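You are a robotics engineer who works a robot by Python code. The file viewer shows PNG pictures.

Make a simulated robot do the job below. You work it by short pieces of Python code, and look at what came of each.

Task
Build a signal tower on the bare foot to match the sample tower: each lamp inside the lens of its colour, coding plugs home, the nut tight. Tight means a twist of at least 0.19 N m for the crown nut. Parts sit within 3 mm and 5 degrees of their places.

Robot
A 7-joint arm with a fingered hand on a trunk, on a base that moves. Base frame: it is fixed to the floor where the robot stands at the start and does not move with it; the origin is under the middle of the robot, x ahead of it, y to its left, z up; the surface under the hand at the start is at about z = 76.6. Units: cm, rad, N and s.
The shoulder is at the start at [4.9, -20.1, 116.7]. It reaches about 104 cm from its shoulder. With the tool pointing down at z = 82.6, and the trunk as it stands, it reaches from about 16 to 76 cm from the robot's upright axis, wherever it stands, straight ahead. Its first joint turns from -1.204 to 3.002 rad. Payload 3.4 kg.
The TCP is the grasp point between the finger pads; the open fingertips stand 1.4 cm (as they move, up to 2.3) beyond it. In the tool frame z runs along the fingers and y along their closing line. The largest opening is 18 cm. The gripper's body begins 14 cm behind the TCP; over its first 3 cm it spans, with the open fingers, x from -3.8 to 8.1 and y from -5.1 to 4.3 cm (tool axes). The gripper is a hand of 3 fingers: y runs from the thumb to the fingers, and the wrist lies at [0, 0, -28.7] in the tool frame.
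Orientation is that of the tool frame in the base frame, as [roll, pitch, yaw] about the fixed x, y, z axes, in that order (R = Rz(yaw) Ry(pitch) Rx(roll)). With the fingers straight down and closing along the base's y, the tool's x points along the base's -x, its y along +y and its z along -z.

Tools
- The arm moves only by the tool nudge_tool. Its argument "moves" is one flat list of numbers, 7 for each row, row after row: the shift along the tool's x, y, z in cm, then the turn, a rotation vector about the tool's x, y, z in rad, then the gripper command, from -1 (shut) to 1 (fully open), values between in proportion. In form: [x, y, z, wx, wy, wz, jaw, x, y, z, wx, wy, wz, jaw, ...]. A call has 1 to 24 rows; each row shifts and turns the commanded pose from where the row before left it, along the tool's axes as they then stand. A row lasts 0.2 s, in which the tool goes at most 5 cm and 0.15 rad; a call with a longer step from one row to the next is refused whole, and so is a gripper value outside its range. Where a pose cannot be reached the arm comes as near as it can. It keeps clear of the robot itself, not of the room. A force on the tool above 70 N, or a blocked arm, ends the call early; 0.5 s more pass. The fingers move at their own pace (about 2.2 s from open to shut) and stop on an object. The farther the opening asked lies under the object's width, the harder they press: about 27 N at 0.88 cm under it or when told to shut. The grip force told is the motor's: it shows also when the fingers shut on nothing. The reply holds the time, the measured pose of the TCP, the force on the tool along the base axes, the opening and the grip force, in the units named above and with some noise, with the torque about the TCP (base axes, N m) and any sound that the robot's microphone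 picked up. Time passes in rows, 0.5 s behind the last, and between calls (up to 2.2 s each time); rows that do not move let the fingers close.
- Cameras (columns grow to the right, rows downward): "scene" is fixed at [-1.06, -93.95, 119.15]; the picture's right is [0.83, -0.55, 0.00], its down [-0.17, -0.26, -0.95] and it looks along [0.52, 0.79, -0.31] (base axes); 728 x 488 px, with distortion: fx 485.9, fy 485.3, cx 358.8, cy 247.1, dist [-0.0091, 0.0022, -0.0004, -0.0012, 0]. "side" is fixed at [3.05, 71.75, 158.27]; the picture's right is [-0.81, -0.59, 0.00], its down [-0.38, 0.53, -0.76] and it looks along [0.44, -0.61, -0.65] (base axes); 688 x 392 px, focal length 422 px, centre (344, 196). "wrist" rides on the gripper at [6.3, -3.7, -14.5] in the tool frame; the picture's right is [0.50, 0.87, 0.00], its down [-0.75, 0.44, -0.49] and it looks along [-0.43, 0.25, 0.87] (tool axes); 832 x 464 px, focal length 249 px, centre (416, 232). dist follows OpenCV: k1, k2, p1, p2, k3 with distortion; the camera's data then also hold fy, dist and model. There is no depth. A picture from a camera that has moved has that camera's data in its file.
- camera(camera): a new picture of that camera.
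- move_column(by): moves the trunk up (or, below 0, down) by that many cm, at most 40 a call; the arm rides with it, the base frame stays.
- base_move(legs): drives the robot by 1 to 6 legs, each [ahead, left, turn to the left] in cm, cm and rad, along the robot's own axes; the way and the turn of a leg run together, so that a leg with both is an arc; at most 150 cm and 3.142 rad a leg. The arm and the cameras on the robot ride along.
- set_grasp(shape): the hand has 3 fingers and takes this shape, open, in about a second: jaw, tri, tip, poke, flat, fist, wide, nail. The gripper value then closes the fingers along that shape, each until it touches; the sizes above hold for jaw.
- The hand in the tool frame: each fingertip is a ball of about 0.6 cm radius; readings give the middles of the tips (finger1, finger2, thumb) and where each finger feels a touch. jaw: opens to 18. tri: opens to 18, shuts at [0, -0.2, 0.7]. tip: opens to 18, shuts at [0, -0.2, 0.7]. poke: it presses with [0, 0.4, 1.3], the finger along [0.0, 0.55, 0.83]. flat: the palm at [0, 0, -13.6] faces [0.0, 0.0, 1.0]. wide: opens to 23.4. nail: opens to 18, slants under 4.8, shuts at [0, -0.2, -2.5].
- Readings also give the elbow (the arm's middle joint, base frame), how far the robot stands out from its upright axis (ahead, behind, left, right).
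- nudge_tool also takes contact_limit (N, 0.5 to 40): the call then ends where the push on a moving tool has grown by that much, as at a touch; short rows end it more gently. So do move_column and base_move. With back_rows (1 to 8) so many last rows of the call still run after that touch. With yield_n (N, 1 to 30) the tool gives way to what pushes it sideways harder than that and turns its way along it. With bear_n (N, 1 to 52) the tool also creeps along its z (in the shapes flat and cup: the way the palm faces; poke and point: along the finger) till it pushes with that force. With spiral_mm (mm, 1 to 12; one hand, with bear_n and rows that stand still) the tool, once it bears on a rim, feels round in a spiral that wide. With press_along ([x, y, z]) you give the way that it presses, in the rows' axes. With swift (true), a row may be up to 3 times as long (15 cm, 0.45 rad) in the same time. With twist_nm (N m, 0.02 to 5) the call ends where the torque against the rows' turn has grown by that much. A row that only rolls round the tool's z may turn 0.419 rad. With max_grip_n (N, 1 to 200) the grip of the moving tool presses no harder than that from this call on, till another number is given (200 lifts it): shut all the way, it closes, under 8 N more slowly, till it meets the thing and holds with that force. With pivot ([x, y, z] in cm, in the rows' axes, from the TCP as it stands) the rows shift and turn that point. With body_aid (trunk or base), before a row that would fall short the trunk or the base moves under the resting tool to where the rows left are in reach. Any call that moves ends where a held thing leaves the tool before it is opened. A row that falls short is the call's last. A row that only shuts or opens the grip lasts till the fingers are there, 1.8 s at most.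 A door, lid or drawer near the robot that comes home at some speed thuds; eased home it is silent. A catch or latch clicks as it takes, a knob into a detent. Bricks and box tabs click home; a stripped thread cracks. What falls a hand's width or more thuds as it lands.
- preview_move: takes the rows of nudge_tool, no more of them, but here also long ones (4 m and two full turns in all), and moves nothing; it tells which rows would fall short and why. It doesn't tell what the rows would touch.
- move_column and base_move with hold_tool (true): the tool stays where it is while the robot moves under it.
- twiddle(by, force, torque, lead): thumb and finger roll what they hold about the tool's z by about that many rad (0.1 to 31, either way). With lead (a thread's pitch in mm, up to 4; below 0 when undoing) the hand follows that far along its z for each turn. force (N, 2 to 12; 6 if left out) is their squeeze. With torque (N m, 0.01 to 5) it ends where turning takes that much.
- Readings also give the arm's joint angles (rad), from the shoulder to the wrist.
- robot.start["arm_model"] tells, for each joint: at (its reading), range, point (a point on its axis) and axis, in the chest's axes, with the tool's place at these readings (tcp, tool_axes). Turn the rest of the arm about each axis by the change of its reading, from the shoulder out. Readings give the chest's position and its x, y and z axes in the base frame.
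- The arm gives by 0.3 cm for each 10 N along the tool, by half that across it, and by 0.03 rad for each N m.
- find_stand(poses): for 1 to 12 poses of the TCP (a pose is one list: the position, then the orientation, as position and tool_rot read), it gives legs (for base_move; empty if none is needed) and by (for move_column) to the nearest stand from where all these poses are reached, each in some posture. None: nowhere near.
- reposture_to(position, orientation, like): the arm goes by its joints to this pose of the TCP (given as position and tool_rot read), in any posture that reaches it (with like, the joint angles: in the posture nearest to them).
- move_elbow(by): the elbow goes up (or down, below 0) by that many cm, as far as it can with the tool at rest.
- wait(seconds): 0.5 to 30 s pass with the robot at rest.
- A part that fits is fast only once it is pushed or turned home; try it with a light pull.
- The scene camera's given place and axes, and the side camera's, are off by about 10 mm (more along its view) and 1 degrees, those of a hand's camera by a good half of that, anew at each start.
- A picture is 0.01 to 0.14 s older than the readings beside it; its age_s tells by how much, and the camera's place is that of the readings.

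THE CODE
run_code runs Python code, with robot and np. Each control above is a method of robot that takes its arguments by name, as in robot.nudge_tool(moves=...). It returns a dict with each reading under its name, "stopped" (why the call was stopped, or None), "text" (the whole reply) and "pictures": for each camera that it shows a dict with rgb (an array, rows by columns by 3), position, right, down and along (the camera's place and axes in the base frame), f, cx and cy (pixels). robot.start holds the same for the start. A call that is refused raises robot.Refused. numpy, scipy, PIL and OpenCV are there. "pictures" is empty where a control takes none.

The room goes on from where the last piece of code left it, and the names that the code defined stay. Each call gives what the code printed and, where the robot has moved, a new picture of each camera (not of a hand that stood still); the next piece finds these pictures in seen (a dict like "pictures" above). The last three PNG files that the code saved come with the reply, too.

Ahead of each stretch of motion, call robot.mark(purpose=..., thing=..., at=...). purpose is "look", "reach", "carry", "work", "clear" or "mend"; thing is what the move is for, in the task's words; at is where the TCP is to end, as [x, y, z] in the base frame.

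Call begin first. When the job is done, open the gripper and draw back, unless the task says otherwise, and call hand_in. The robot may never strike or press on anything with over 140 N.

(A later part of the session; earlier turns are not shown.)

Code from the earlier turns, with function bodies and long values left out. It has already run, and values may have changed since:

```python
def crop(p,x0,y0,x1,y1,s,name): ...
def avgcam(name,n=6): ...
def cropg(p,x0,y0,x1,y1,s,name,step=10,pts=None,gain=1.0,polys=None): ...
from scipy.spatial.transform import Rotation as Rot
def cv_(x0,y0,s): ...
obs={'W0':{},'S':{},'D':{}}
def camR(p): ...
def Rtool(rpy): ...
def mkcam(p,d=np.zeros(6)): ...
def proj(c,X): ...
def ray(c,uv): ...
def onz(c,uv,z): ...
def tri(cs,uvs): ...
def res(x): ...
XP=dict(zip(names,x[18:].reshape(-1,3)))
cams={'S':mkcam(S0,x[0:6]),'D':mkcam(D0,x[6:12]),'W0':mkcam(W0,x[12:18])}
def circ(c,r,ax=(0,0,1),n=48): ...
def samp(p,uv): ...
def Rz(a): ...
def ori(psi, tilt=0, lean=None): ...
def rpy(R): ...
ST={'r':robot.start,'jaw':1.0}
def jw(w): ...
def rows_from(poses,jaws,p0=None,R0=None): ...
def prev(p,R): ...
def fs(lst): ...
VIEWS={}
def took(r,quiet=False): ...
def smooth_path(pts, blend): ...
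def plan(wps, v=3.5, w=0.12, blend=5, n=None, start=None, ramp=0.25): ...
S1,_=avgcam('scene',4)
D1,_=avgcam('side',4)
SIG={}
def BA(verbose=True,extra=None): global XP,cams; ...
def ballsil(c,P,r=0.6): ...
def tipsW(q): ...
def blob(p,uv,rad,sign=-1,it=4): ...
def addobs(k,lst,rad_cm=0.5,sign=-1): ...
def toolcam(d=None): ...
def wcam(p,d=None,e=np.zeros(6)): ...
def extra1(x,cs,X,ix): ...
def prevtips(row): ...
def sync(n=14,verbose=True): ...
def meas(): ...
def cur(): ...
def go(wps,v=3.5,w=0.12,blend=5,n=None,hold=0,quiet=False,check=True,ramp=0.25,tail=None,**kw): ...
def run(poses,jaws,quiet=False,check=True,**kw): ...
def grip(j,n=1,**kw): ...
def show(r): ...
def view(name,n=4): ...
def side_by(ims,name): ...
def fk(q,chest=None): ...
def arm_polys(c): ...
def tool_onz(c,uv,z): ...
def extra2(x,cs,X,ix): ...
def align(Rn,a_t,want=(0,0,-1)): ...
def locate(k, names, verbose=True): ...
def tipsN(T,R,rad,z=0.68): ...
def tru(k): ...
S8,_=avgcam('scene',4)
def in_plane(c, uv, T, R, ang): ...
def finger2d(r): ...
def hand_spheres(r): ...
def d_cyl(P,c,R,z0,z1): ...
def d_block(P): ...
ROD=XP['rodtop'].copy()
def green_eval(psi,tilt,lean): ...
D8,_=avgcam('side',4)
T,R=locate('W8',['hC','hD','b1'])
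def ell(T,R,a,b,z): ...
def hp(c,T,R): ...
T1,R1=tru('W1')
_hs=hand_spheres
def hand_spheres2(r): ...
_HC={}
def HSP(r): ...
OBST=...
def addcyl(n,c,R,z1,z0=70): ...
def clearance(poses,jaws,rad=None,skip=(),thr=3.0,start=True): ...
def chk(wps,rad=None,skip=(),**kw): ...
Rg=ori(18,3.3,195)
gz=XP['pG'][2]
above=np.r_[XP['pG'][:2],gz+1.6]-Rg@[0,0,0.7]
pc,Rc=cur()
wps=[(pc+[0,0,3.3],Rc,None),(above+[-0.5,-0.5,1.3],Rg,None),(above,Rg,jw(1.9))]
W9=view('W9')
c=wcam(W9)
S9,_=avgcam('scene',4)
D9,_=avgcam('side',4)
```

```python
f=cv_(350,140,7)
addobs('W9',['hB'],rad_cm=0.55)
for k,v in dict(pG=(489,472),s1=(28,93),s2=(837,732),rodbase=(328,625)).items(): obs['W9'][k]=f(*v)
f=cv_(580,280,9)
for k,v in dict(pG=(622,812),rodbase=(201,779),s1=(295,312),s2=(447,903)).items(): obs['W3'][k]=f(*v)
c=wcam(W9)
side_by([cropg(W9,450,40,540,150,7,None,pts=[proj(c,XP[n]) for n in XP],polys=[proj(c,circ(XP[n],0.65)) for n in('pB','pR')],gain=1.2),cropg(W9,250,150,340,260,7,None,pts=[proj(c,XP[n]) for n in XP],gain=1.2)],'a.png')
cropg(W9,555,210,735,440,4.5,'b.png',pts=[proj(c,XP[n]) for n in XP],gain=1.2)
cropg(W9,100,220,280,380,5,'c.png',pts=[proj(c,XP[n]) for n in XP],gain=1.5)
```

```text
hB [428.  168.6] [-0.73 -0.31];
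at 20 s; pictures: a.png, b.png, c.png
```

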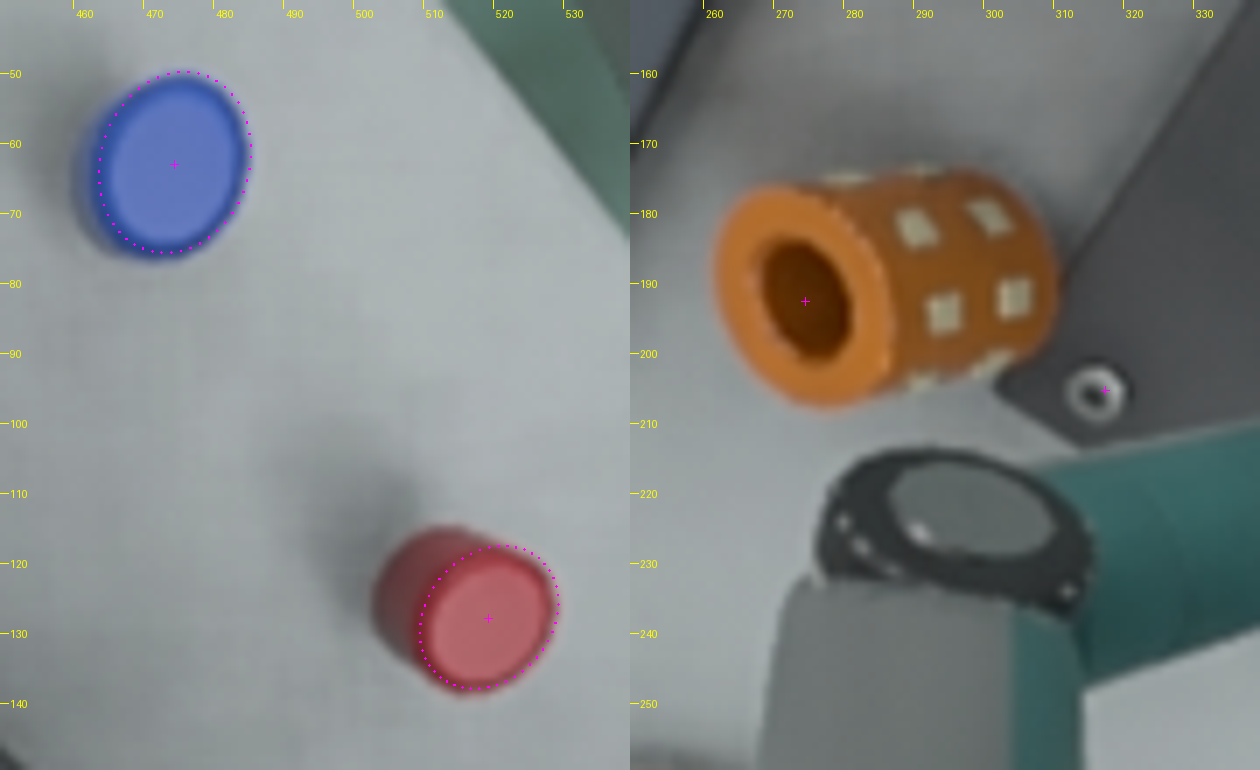

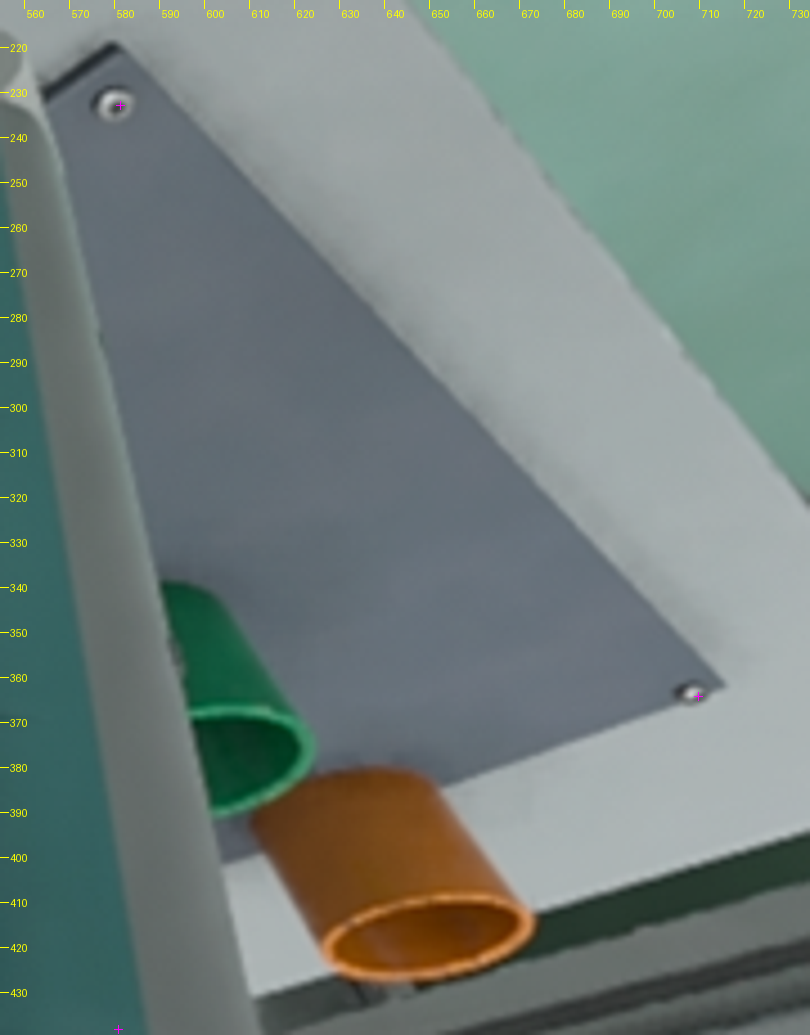

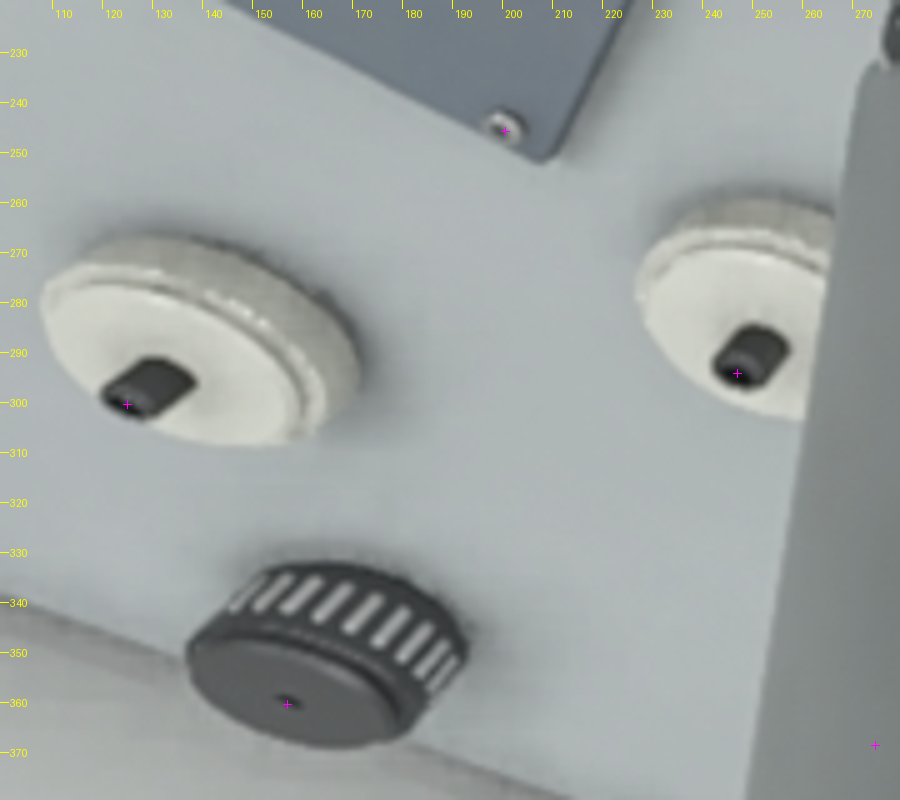

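```python
f=cv_(450,40,7);obs['W9'].update(pB=f(172,168),pR=f(488,623))
f=cv_(250,150,7);obs['W9'].update(lampO=f(806-630,300),s3=f(1095-630,395))
f=cv_(555,210,4.5);obs['W9'].update(L_nr=f(115,106),L_nl=f(693,694))
f=cv_(100,220,5);obs['W9'].update(R_fl=f(502,130),buz=f(289,701),d3=f(124,406),d1=f(735,375))
for n in ['d1','d2','d3','d4']: SIG[n]=0.6
BA(verbose=['hA','hB','hC','hD','rodbase','rodtop','pG','pB','pR'],extra=extra2)
def offs(k):
    T,R=tru(k);q=VIEWS[k];return T-q['cmd'][0],R@q['cmd'][1].T
for k in ['W2','W3','W4','W5','W9']: o=offs(k);print(k,o[0],np.degrees(Rot.from_matrix(o[1]).as_rotvec()))
T,R=tru('W9');top=onz(cams['W9'],obs['W9']['pG'],XP['pG'][2]);print('plug',top,'tips centre',T+R@[0.02,0.03,0.7])
```

```text
rms 0.6142549433117541
[[ 0.394 -0.     1.563 -0.004 -0.009  0.008]
 [-0.039  0.227 -0.398  0.003  0.009  0.015]
 [-0.139 -0.114 -1.354  0.004 -0.007  0.   ]]
sdW [0.027 0.045 0.076 0.001 0.001 0.001]
W0 [ 0.009 -0.009  0.006] [ 0.083 -0.296 -0.909]
W1 [-0.139 -0.126 -0.007] [ 0.097  0.828 -0.13 ]
W2 [-0.004  0.021  0.016] [0.154 0.082 0.724]
W3 [ 0.005  0.014 -0.034] [-0.278 -0.277 -0.073]
W4 [ 0.013  0.013 -0.068] [-0.327 -0.288 -0.022]
W5 [0.011 0.    0.043] [-0.062  0.026 -0.113]
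W7 [ 0.008 -0.012  0.041] [ 0.018  0.004 -0.05 ]
W6 [ 0.109 -0.033 -0.061] [-0.176 -0.063  0.058]
W8 [-0.09   0.016 -0.001] [0.037 0.023 0.145]
W9 [-0.012  0.017  0.025] [ 0.205 -0.031  0.255]
R_nl [ 37.452 -18.859  76.697] [0.064 0.079 0.087] [('D', [-0.8, 0.5])]
hA [40.753 -9.894 78.779] [0.031 0.043 0.078] []
hB [40.279 -6.345 78.782] [0.031 0.042 0.078] []
hC [39.798 -2.77  78.78 ] [0.033 0.044 0.078] []
hD [39.315  0.792 78.778] [0.035 0.047 0.078] []
pB [33.886 -9.456 78.934] [0.036 0.046 0.084] []
pG [42.569 -4.636 79.746] [0.037 0.051 0.081] []
pR [33.732 -4.357 78.904] [0.04  0.053 0.086] []
rodbase [46.165 -3.74  78.058] [0.038 0.053 0.086] []
rodtop [ 46.161  -3.73  104.481] [0.045 0.06  0.134] [('D', [-0.1, -1.4])]
W2 [-0.041  0.068  0.12 ] [ 0.196  0.076 -0.041]
W3 [-0.023  0.067  0.11 ] [ 0.193 -0.17   0.133]
W4 [0.012 0.046 0.032] [ 0.193 -0.13   0.129]
W5 [-0.084  0.075  0.106] [ 0.183  0.296 -0.041]
W9 [0.016 0.07  0.035] [0.265 0.098 0.346]
plug [42.546 -4.658 79.746] tips centre [42.537 -4.488 81.405]
at 20 s; pictures: none, as the robot has not moved
```

```python
pc,Rc=cur();xy=pc[:2]+[0.01,-0.16]
dz=[0.5,0.9,1.2,1.4,1.55,1.68,1.8,1.9]
poses=[(np.r_[xy,pc[2]-d],Rc) for d in dz]
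r=run(poses,[jw(1.5)]*len(dz),contact_limit=3.0)
print('sunk',pc[2]-cur()[0][2])
W10=view('W10');S10,_=avgcam('scene',4);D10,_=avgcam('side',4)
side_by([cropg(W10,390,185,450,245,9,None,polys=[proj(toolcam(),circ([0.02,0.03,0.85],0.65))],gain=1.4),cropg(S10,282,255,322,295,13.5,None,gain=1.3,polys=[proj(cams['S'],circ(XP['pG'],0.65,n=16))]),cropg(D10,370,195,405,230,12,None,gain=1.3)],'a.png')
```

```text
clock: 21.6 | position: [42.48, -4.71, 80.18] | tool_rot: [3.141, 0.057, -2.823] | contact_force: [0.0, 0.5, 2.0] | torque: [0.01, 0.01, 0.02] | grip_width: 1.41 | grip_force: 0.0 | fingertips: [[1.19, 0.68, 0.74], [-1.2, 0.65, 0.84], [-0.02, -1.4, 0.83]] | touch: [[1.34, 0.45, 1.34], -, -] | joint angles: [1.761, 0.599, -1.868, 2.016, -1.665, 1.293, 2.677] | STOP: None
rows 8 meas-goal [-0.042  0.043  0.01 ] [0.25 0.1  0.33] cmd-goal [-0.012  0.004 -0.004] [0.02 0.01 0.05]
sunk 1.904296494208836
at 22 s; pictures: scene, wrist, side, a.png
```

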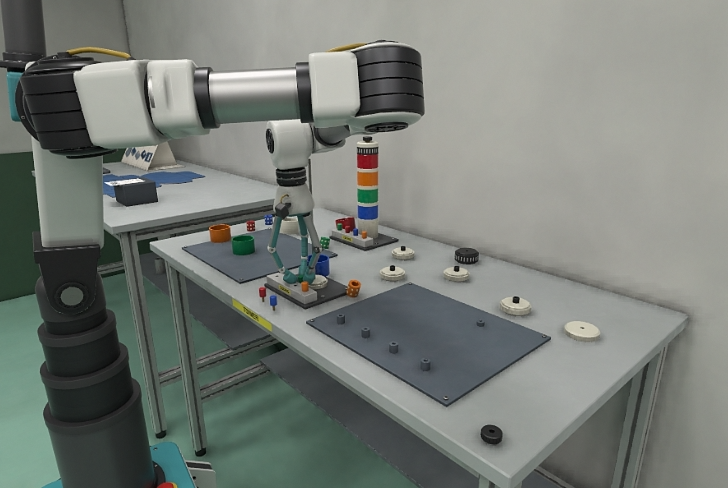

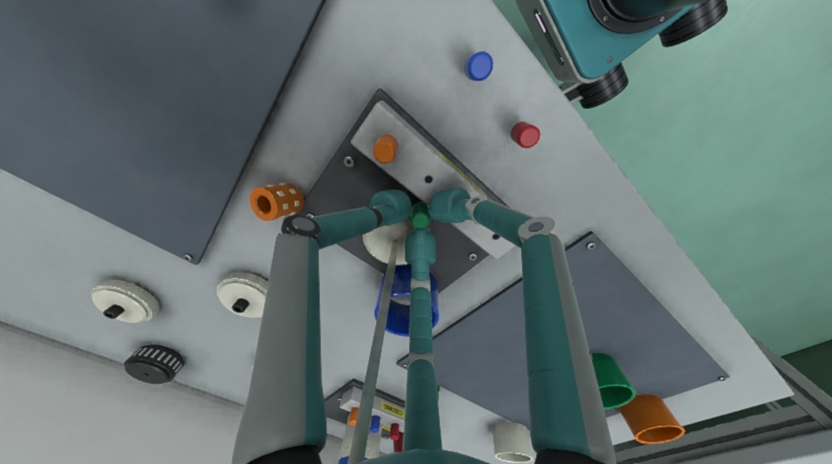

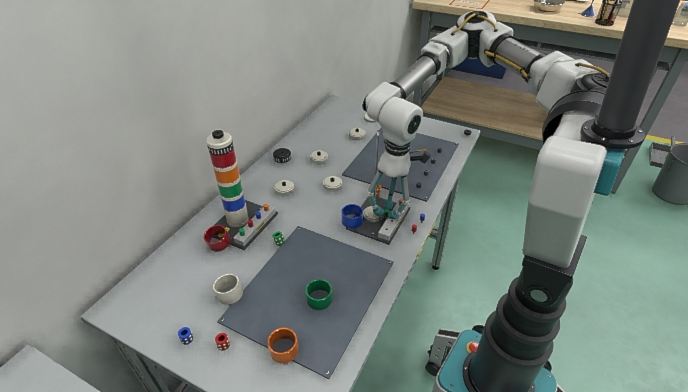

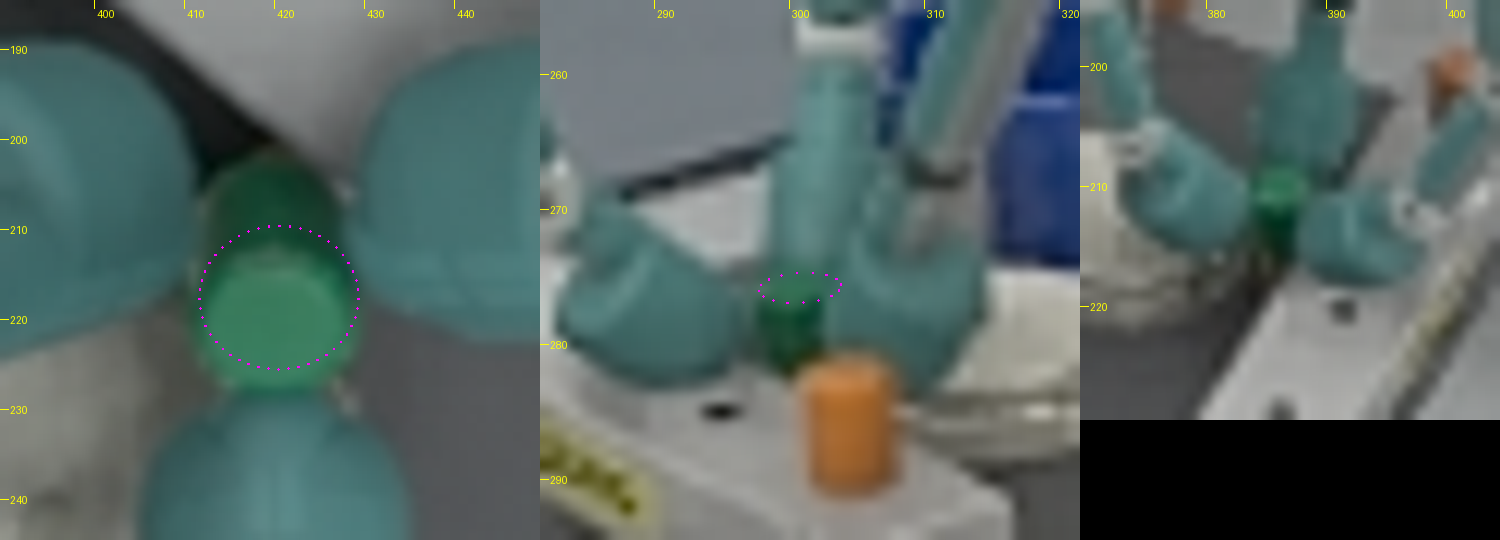

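```python
pc,Rc=cur()
r=run([(pc+[0,0,0.03],Rc),(pc+[0,0,0.03],Rc)],[jw(1.5),-1],max_grip_n=7,check=False)
W11=view('W11');S11,_=avgcam('scene',4)
side_by([cropg(W11,390,185,450,245,9,None,polys=[proj(toolcam(),circ([0.02,0.03,0.45],0.65))],gain=1.4),cropg(S11,282,255,322,295,13.5,None,gain=1.3,polys=[proj(cams['S'],circ(XP['pG'],0.65,n=16))])],'a.png')
for k in ['W10','W11']:
    addobs(k,['hB','s1','s2','s3','hD'],rad_cm=0.3)
```

```text
clock: 22.9 | position: [42.49, -4.75, 80.14] | tool_rot: [3.139, 0.057, -2.823] | contact_force: [-0.7, -0.7, 3.1] | torque: [0.03, 0.03, 0.01] | grip_width: 1.01 | grip_force: 7.0 | fingertips: [[0.95, 0.64, 0.75], [-0.83, 0.58, 0.66], [0.01, -0.95, 0.7]] | touch: [[0.78, 0.37, 0.93], [-0.54, 0.37, 0.66], [0.0, -0.63, 0.75]] | joint angles: [1.759, 0.6, -1.868, 2.014, -1.665, 1.293, 2.674] | STOP: None
rows 2 meas-goal [-0.02  -0.001 -0.055] [0.34 0.12 0.28] cmd-goal [-0.002 -0.02  -0.011] [ 0.02 -0.02 -0.02]
hB [428.7 179.6] [-0.49 -0.65]; s1 [348.7 161.7] [-0.32 -0.12]; s2 [473.1 257.2] [-0.45  0.43]; s3 [309.2 217.6] [-0.44  0.63]; hD [496.7 237.1] [-1.19 -0.89]; 
hB [429.1 180.2] [-0.67 -0.65]; s1 [348.9 162.1] [-0.41 -0.03]; s2 [473.4 257.6] [-0.36  0.82]; s3 [309.3 218.1] [-0.63 -0.25]; hD [497.2 237.5] [-1.61 -0.7 ];
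at 23 s; pictures: scene, wrist, side, a.png
```

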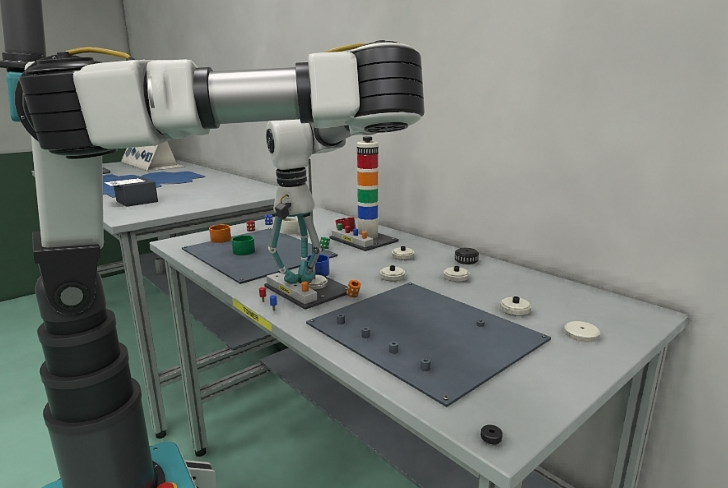

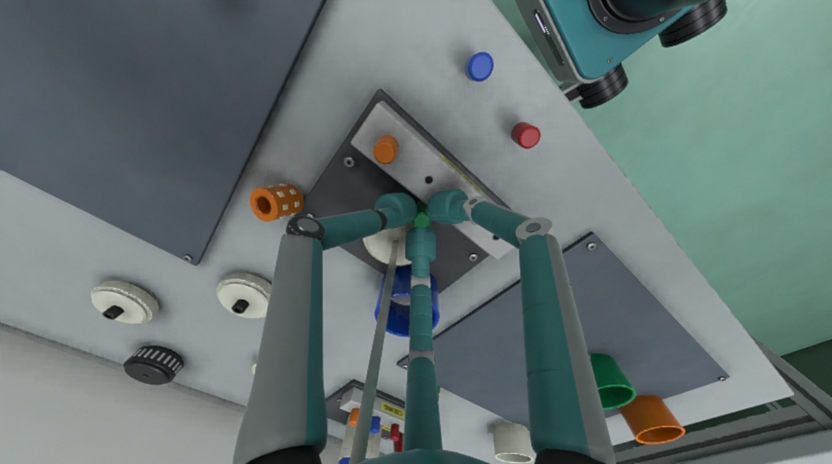

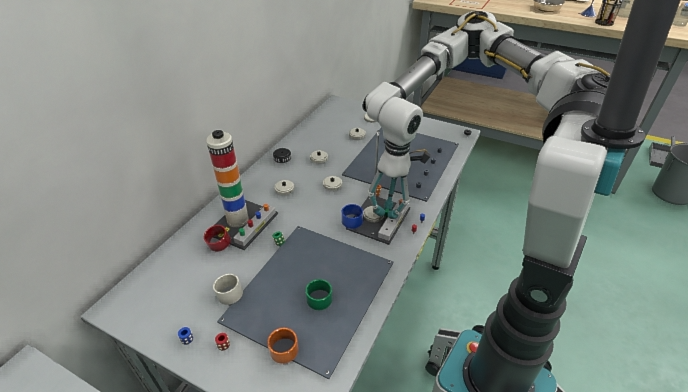

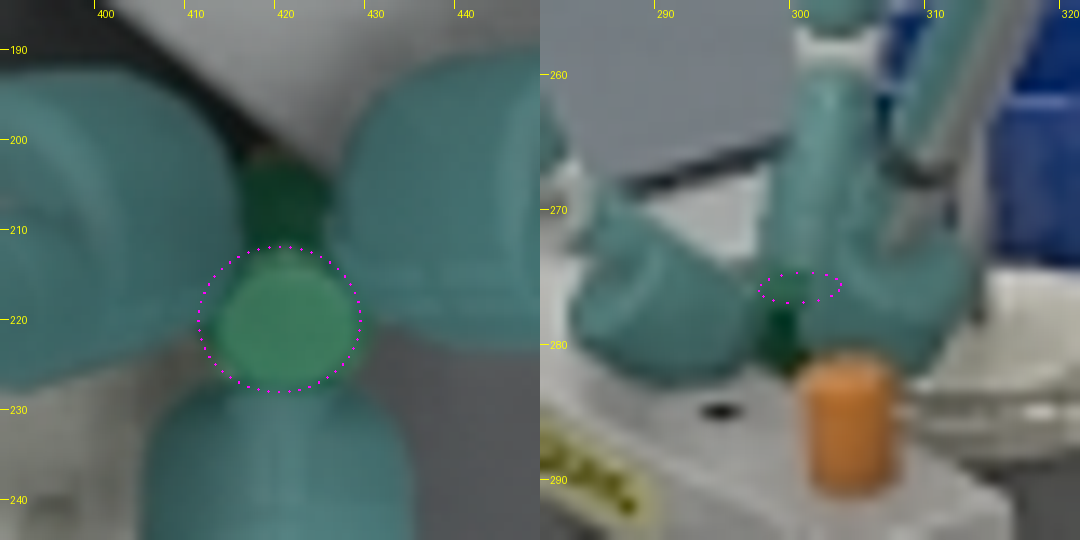

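```python
for k in ['W10','W11']: obs[k].pop('hD')
def plug_inhand(k,name,top_uv,L=3.0):
    T,R=VIEWS[k]['true'];top0=R.T@(XP[name]-T);foot=R.T@(XP[name]-[0,0,L]-T);top1=onz(toolcam(),top_uv,top0[2])
    ax=foot-top1;print('top0',top0,'top1',top1,'foot',foot,'tilt from vertical',np.degrees(np.arccos(-(R@ax)[2]/np.linalg.norm(ax))))
    return foot,ax
locate('W10',['hB','s1','s2','s3']);T,R=VIEWS['W10']['true'];print('pG by W10',onz(wcam(W10,None,W10['e']),(420.0,220.3),XP['pG'][2]),XP['pG'])
locate('W11',['hB','s1','s2','s3'])
foot_t,ax_t=plug_inhand('W11','pG',(421.2,220.6))
Rp=align(Rg,ax_t)
OFF=np.array([0.0,0.06,0.07])
tgt=XP['hD']+[0,0,0.8]-Rp@foot_t-OFF
pc,Rc=cur();OBST.pop('pG')
wps=[(pc+[0,0,4.0],Rc,None),(tgt+[0.3,-0.5,1.0],Rp,None),(tgt,Rp,None)]
chk(wps,rad=1.15,v=1.6,blend=1.0)
robot.mark(purpose='carry',thing='green coding plug',at=[float(v) for v in tgt-[0,0,2.1]])
r=go(wps,v=1.6,blend=1.0,max_grip_n=9,hold=2)
W12=view('W12');c=wcam(W12);S12,_=avgcam('scene',4)
side_by([cropg(W12,350,110,470,250,6.5,None,pts=[proj(c,XP[n]) for n in XP]+[proj(toolcam(),foot_t)],gain=1.3),cropg(S12,258,245,298,285,14,None,gain=1.3,pts=proj(cams['S'],[W12['tcp'][0]+W12['tcp'][1]@foot_t,XP['hD']]))],'a.png')
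```

```text
locate W10 true-meas [ 0.001  0.051 -0.002] [-0.01  0.01 -0.02] true-cmd [-0.028  0.09   0.012] [0.22 0.1  0.26] rms 0.55
pG by W10 [42.508 -4.653 79.746] [42.569 -4.636 79.746]
locate W11 true-meas [-0.006  0.061 -0.002] [-0.01  0.01 -0.01] true-cmd [-0.024  0.079 -0.046] [0.31 0.15 0.29] rms 0.54
top0 [-0.075  0.023  0.397] top1 [0.035 0.074 0.397] foot [0.095 0.016 3.392] tilt from vertical 2.3193047004534644
clear 9 {'rod': (0.46, 0, 20), 'block': (-0.46, 0, 0), 'basedisc': (0.51, 0, 1), 'table': (2.37, 0, 0), 'pO': (1.85, 0, 2)}
clock: 25.4 | position: [39.43, 0.76, 83.03] | tool_rot: [3.117, 0.021, -2.831] | contact_force: [-0.3, -0.3, 0.2] | mean force: [0.11, -0.09, 0.02] | torque: [-0.03, 0.03, 0.0] | grip_width: 1.01 | grip_force: 9.4 | fingertips: [[0.95, 0.64, 0.75], [-0.83, 0.58, 0.66], [0.01, -0.95, 0.7]] | touch: [[0.66, 0.57, 0.66], [-0.39, 0.41, 0.67], [-0.03, -0.56, 0.72]] | joint angles: [1.778, 0.463, -1.815, 2.007, -1.58, 1.325, 2.793] | STOP: None
rows 11 meas-goal [0.064 0.097 0.129] [ 0.3   0.04 -0.15] cmd-goal [-0.012  0.005 -0.003] [ 0.03 -0.03  0.14]
at 25 s; pictures: scene, wrist, side, a.png
```

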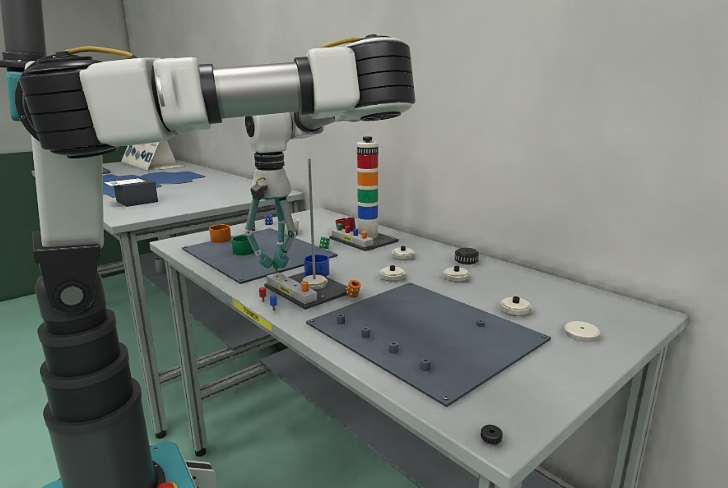

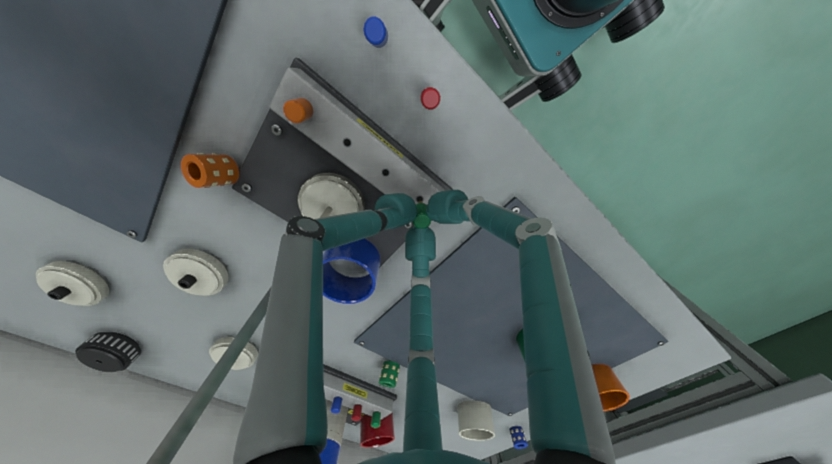

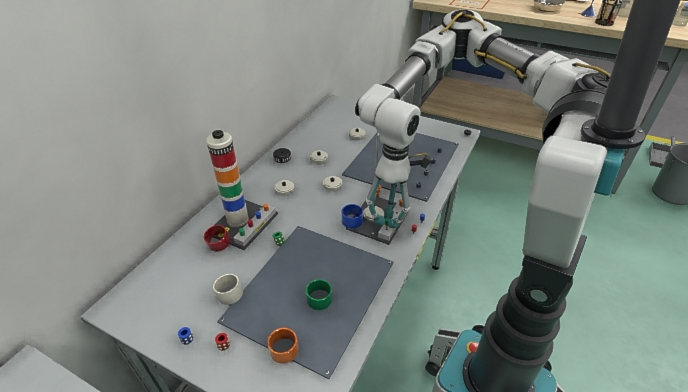

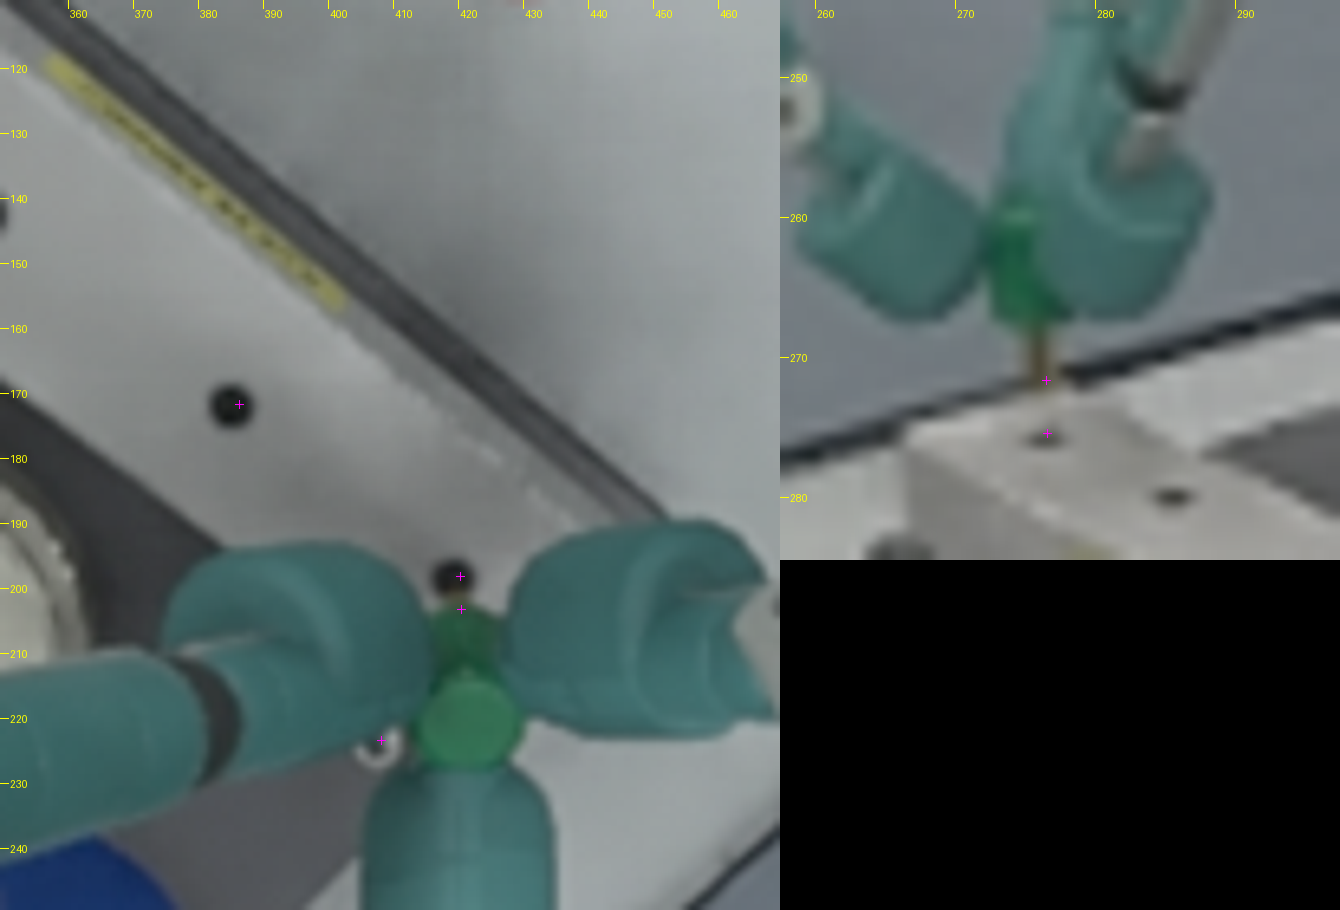

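```python
def plug_insert(k,hole,hole_uv,others,foot_t,thing):
    addobs(k,others,rad_cm=0.45);obs[k][hole]=hole_uv
    Tt,Rt=locate(k,others+[hole])
    hole_t=onz(toolcam(),hole_uv,(Rt.T@(XP[hole]-Tt))[2]);d=Rt@(hole_t-foot_t);print('pin to hole',d)
    assert np.hypot(*d[:2])<0.35
    pc,Rc=cur();xy=pc[:2]+d[:2];z0=pc[2]+d[2]
    robot.mark(purpose='work',thing=thing,at=[float(xy[0]),float(xy[1]),float(z0-1.3)])
    zs=z0-np.array([-0.4,-0.1,0.15,0.4,0.6])
    r=run([(np.r_[xy,z],Rc) for z in zs],[-1]*len(zs),contact_limit=5)
    if r['stopped'] or r['contact_force'][2]>3: print('met something early');return r
    zs=z0-np.array([0.8,1.0,1.2,1.4,1.6,1.78,1.9,1.9,1.9])
    r=run([(np.r_[xy,z],Rc) for z in zs],[-1]*len(zs),contact_limit=18,max_grip_n=25)
    return r
r=plug_insert('W12','hD',(419.3,198.4),['hB','hC'],foot_t,'green coding plug')
W13=view('W13');S13,_=avgcam('scene',4)
side_by([cropg(W13,390,185,450,245,9,None,gain=1.3),cropg(S13,258,245,298,285,13.5,None,gain=1.3,pts=proj(cams['S'],[XP['hD']+[0,0,1.7],XP['hD']]))],'a.png')
```

```text
hB [347.8 141.6] [-1.08  0.48]; hC [386.3 171.7] [-1.19  0.45]; 
locate W12 true-meas [-0.091  0.036  0.015] [ 0.    0.   -0.01] true-cmd [-0.016  0.129  0.147] [ 0.27  0.07 -0.3 ] rms 0.39
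pin to hole [ 0.021 -0.098 -0.875]
clock: 26.7 | position: [39.27, 0.67, 81.76] | tool_rot: [3.116, 0.024, -2.83] | contact_force: [-0.9, 0.6, 3.9] | torque: [0.0, 0.0, 0.04] | grip_width: 1.03 | grip_force: 9.3 | fingertips: [[0.95, 0.64, 0.75], [-0.83, 0.58, 0.66], [0.01, -0.95, 0.7]] | touch: [[0.68, 0.53, 0.66], [-0.59, 0.36, 0.71], [0.03, -0.64, 0.74]] | joint angles: [1.759, 0.466, -1.829, 2.004, -1.604, 1.312, 2.791] | STOP: None
rows 5 meas-goal [-0.106  0.101  0.337] [ 0.37 -0.08 -0.23] cmd-goal [-0.002  0.006  0.014] [-0.07  0.09 -0.01]
met something early
at 27 s; pictures: scene, wrist, side, a.png
```

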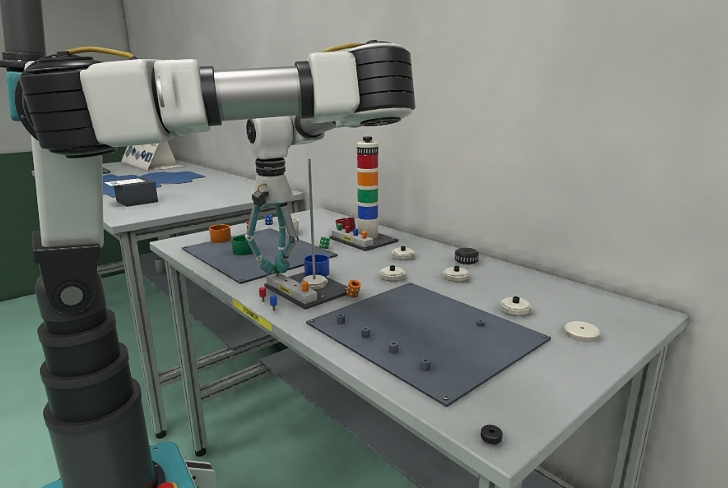

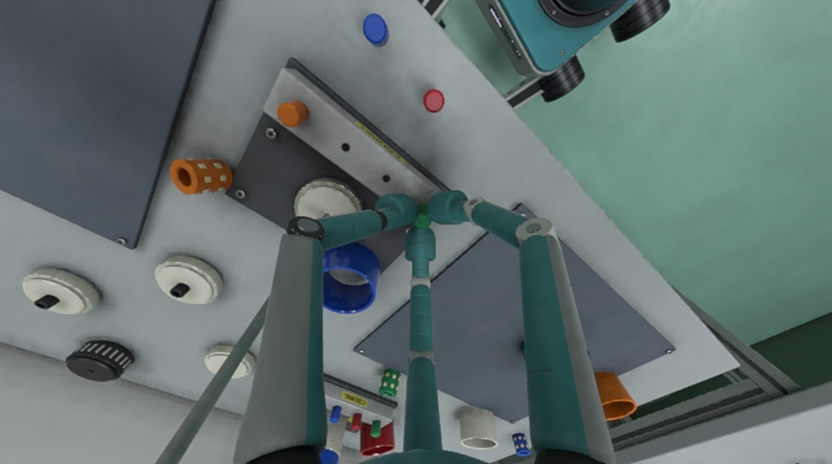

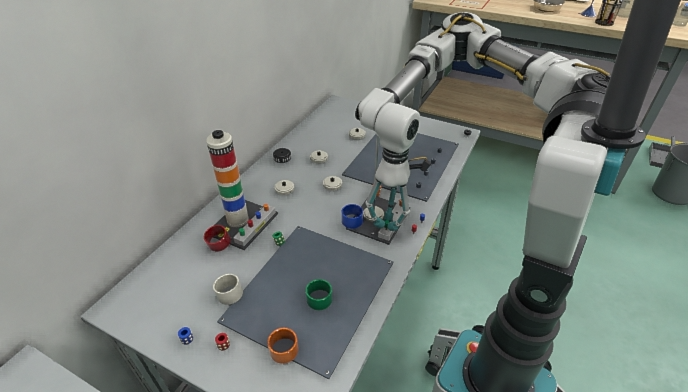

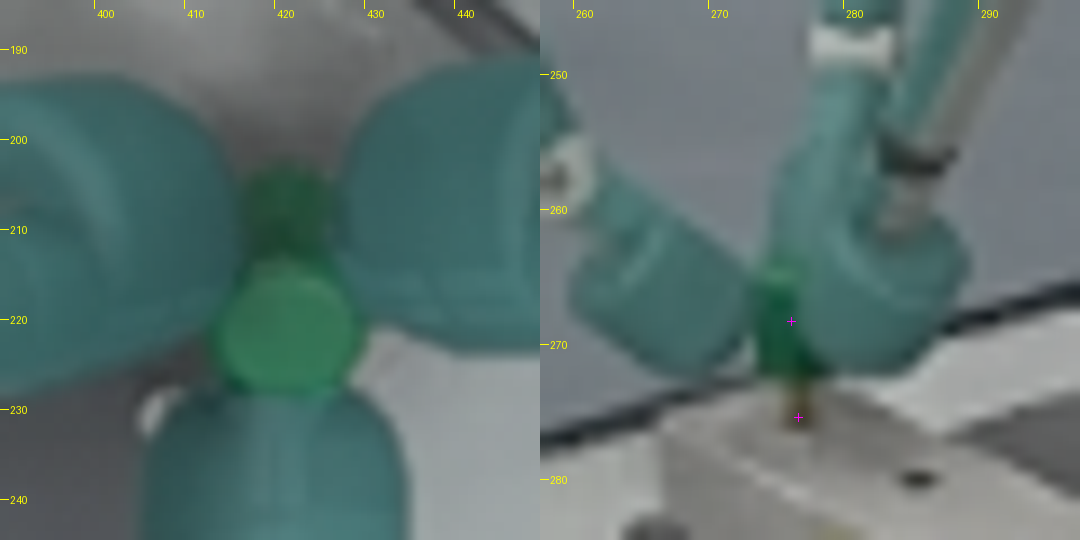

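```python
pc,Rc=cur()
zs=pc[2]-np.array([0.2,0.4,0.6,0.8,1.0,1.2,1.35,1.35,1.35])
r=run([(np.r_[pc[:2],z],Rc) for z in zs],[-1]*len(zs),contact_limit=16,max_grip_n=25)
W13=view('W13');S13,_=avgcam('scene',4)
side_by([cropg(W13,390,185,450,245,9,None,gain=1.3),cropg(S13,258,245,298,285,13.5,None,gain=1.3,pts=proj(cams['S'],[XP['hD']+[0,0,1.7],XP['hD']]))],'a.png')
```

```text
clock: 28.7 | position: [39.33, 0.59, 80.69] | tool_rot: [3.116, 0.025, -2.83] | contact_force: [-0.1, -1.0, 15.1] | mean force: [-0.01, -0.76, 14.36] | torque: [0.05, -0.02, -0.02] | grip_width: 1.14 | grip_force: 24.9 | fingertips: [[0.88, 0.6, 0.6], [-1.01, 0.5, 0.61], [-0.01, -0.82, 0.62]] | touch: [[0.63, 0.54, 0.59], [-0.6, 0.45, 0.63], [-0.04, -0.53, 0.61]] | joint angles: [1.742, 0.463, -1.838, 1.998, -1.627, 1.302, 2.793] | heard: snap | STOP: None
rows 9 meas-goal [-0.044  0.015  0.603] [ 0.46 -0.22 -0.22] cmd-goal [-0.005  0.036 -0.025] [ 0.08 -0.03 -0.04]
at 29 s; pictures: scene, wrist, side, a.png
```

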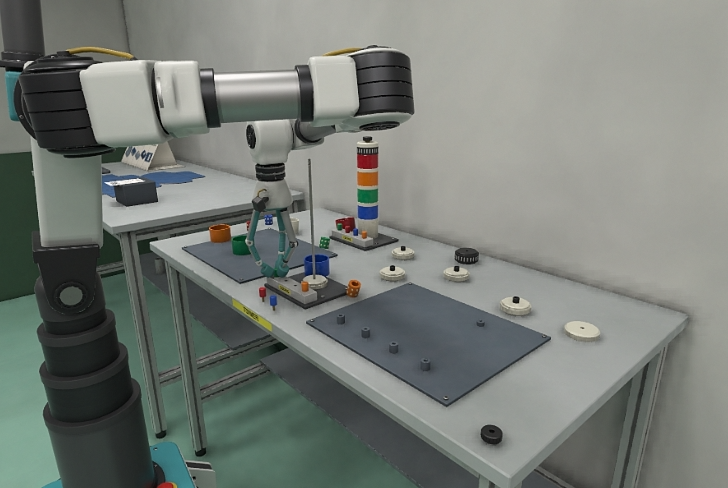

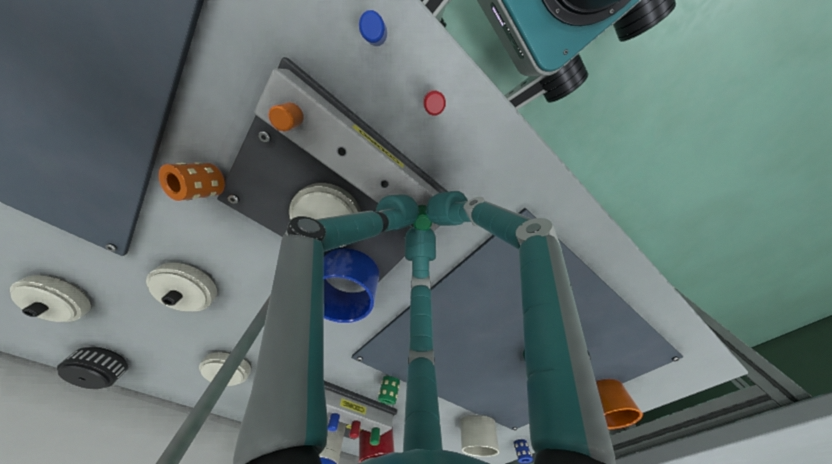

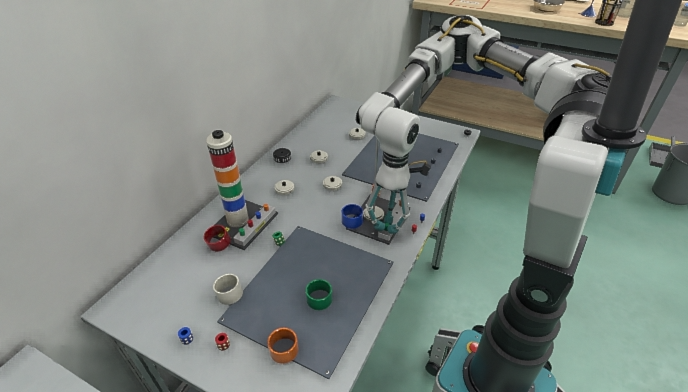

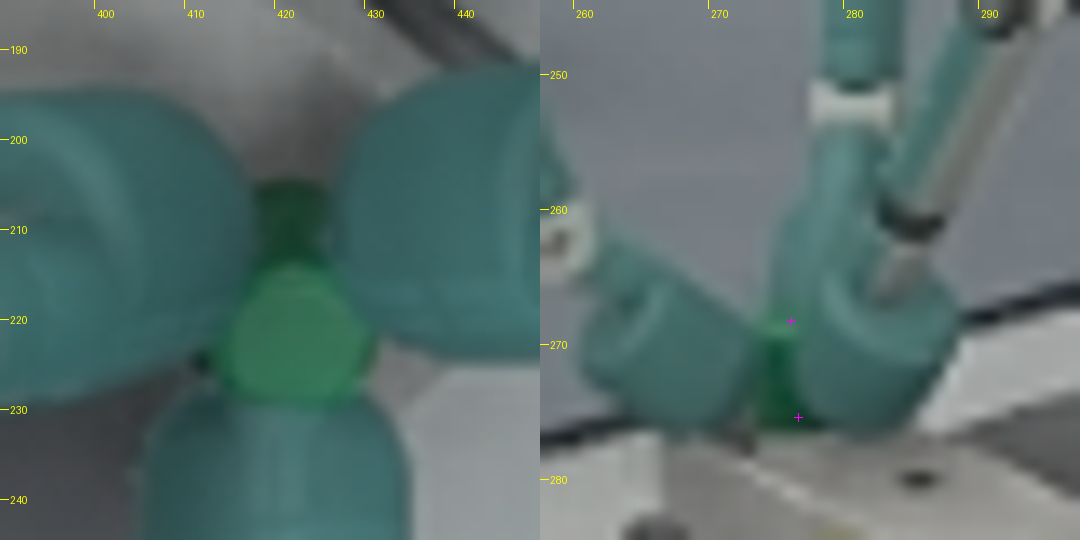

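```python
def release(j,up=0.5,**kw):
    pc,Rc=cur();return run([(pc+[0,0,up],Rc),(pc+[0,0,up],Rc)],[ST['jaw'],j],check=False,**kw)
addcyl('pG',XP['hD'],0.7,80.5)
robot.mark(purpose='clear',thing='green coding plug',at=[39.3,0.7,83.6])
release(jw(2.3),quiet=True)
R38=ori(38)
def plug_grip_pose(name): return np.r_[XP[name][:2],XP[name][2]-0.6]-R38@[0.02,0.03,0.7]-np.array([0,0.08,0.08])
g=plug_grip_pose('pR');pc,Rc=cur()
wps=[(pc+[0,0,3.0],Rc,None),(g+[0,0,4.0],R38,None),(g,R38,None)]
chk(wps,v=1.8,blend=1.2)
robot.mark(purpose='reach',thing='red coding plug',at=[float(v) for v in g])
r=go(wps,v=1.8,blend=1.2,hold=2)
W14=view('W14');c=wcam(W14)
cropg(W14,390,185,450,245,10,'a.png',polys=[proj(toolcam(),circ([0.02,0.05,0.1],0.65))],gain=1.3)
```

```text
clear 11 {'block': (0.02, 0, 2), 'basedisc': (2.99, 0, 2), 'table': (1.24, 11, 0), 'pR': (0.47, 11, 0), 'pB': (1.33, 11, 2), 'pG': (0.41, 1, 0)}
clock: 33.6 | position: [33.79, -4.27, 78.94] | tool_rot: [3.136, 0.003, -2.482] | contact_force: [-0.4, -0.1, 0.9] | mean force: [-0.19, -0.02, 0.25] | torque: [-0.03, -0.02, 0.0] | grip_width: 2.24 | grip_force: 0.0 | fingertips: [[1.6, 0.93, 0.76], [-1.6, 0.88, 0.69], [0.05, -1.69, 0.75]] | joint angles: [1.74, 0.56, -1.904, 2.187, -1.696, 1.293, 2.545] | STOP: None
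rows 13 meas-goal [0.024 0.178 0.016] [ 0.36  0.06 -0.21] cmd-goal [0.004 0.015 0.028] [ 0.03  0.05 -0.03]
at 34 s; pictures: scene, wrist, side, a.png
```

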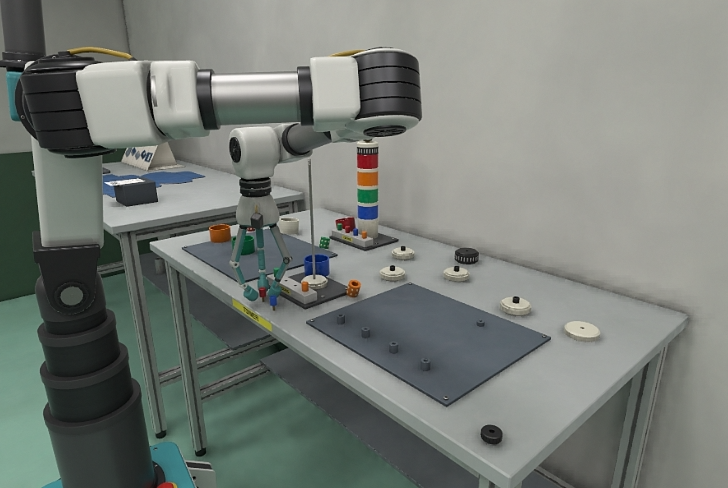

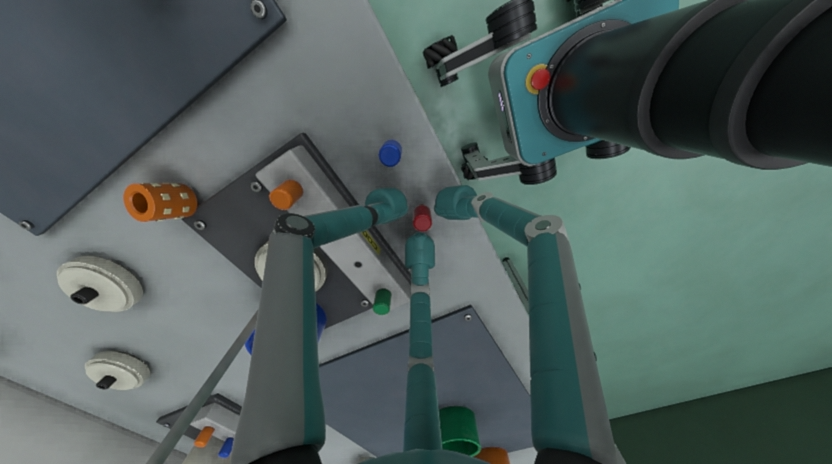

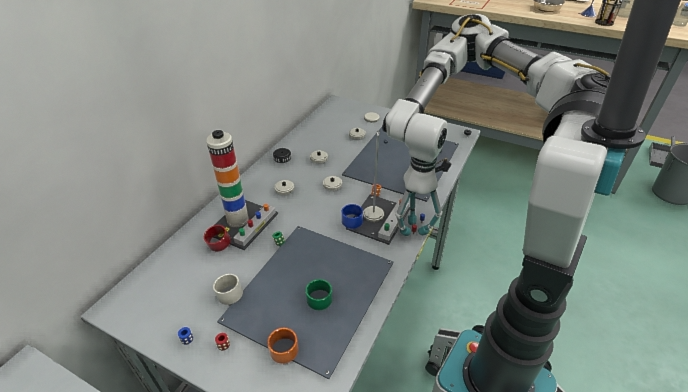

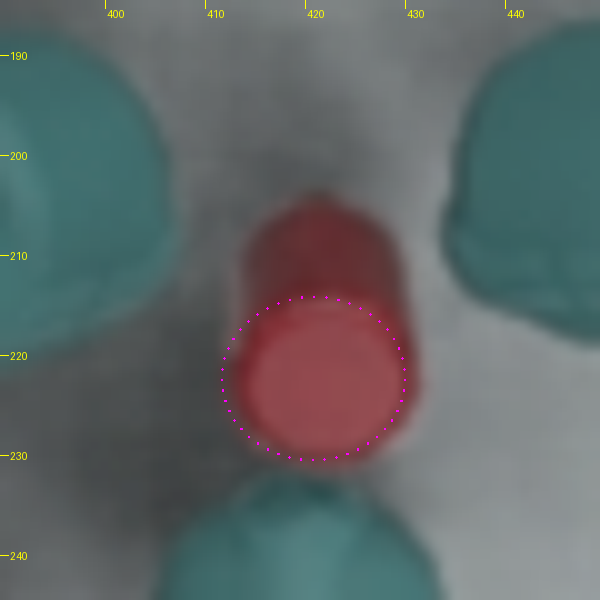

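```python
def plug_grab(k,name,uv,marks):
    addobs(k,marks,rad_cm=0.3);T,R=locate(k,marks)
    zt=(R.T@(XP[name]-T))[2];top=onz(toolcam(),uv,zt);print('top in tool',top,'world',T+R@top,XP[name]);XP[name]=T+R@top
    d=top-np.array([0.03,0.06,zt]);pc,Rc=cur();p=pc+Rc@d
    return run([(p,Rc),(p,Rc)],[ST['jaw'],-1],max_grip_n=7,check=False)
r=plug_grab('W14','pR',(422.3,222.7),['hC','s1','s3','R_nl','L_nr'])
W15=view('W15');addobs('W15',['hC','s1','s3','R_nl','L_nr'],rad_cm=0.3);locate('W15',['hC','s1','s3','R_nl','L_nr'])
cropg(W15,390,185,450,245,10,'a.png',gain=1.3)
```

```text
hC [356.2 263.5] [1.45 0.63]; s1 [253.7 185.4] [1.18 1.45]; s3 [197.9 223.8] [0.35 1.66]; R_nl [257.6   7.2] [-0.78  0.96]; L_nr [466.6 316.4] [-1.34 -1.74]; 
locate W14 true-meas [ 0.062 -0.068 -0.017] [ 0.11  0.05 -0.1 ] true-cmd [ 0.082  0.094 -0.03 ] [ 0.44  0.05 -0.28] rms 1.42
top in tool [0.093 0.125 0.019] world [33.702 -4.296 78.905] [33.732 -4.357 78.904]
clock: 35.0 | position: [33.72, -4.41, 78.87] | tool_rot: [3.136, 0.003, -2.482] | contact_force: [0.3, -0.7, -0.4] | torque: [0.03, 0.01, 0.03] | grip_width: 1.01 | grip_force: 6.9 | fingertips: [[0.99, 0.59, 0.67], [-0.99, 0.58, 0.69], [0.04, -0.92, 0.7]] | touch: [[0.69, 0.41, 0.7], [-0.64, 0.52, 0.77], [-0.09, -0.51, 0.79]] | joint angles: [1.738, 0.56, -1.904, 2.19, -1.698, 1.293, 2.55] | STOP: None
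rows 2 meas-goal [ 0.04   0.011 -0.083] [ 0.33  0.01 -0.18] cmd-goal [ 0.009 -0.003 -0.018] [ 0.07 -0.1   0.02]
hC [356.1 265.7] [ 0.08 -0.58]; s1 [253.7 187.8] [-0.64  0.02]; s3 [197.9 225.9] [-1.41  0.83]; R_nl [257.5  10.6] [-3.16 -1.49]; L_nr [466.4 318. ] [0.3  1.25]; 
locate W15 true-meas [ 0.03   0.065 -0.033] [ 0.03  0.04 -0.09] true-cmd [ 0.061  0.078 -0.098] [ 0.3   0.14 -0.29] rms 1.17
at 35 s; pictures: scene, wrist, side, a.png
```

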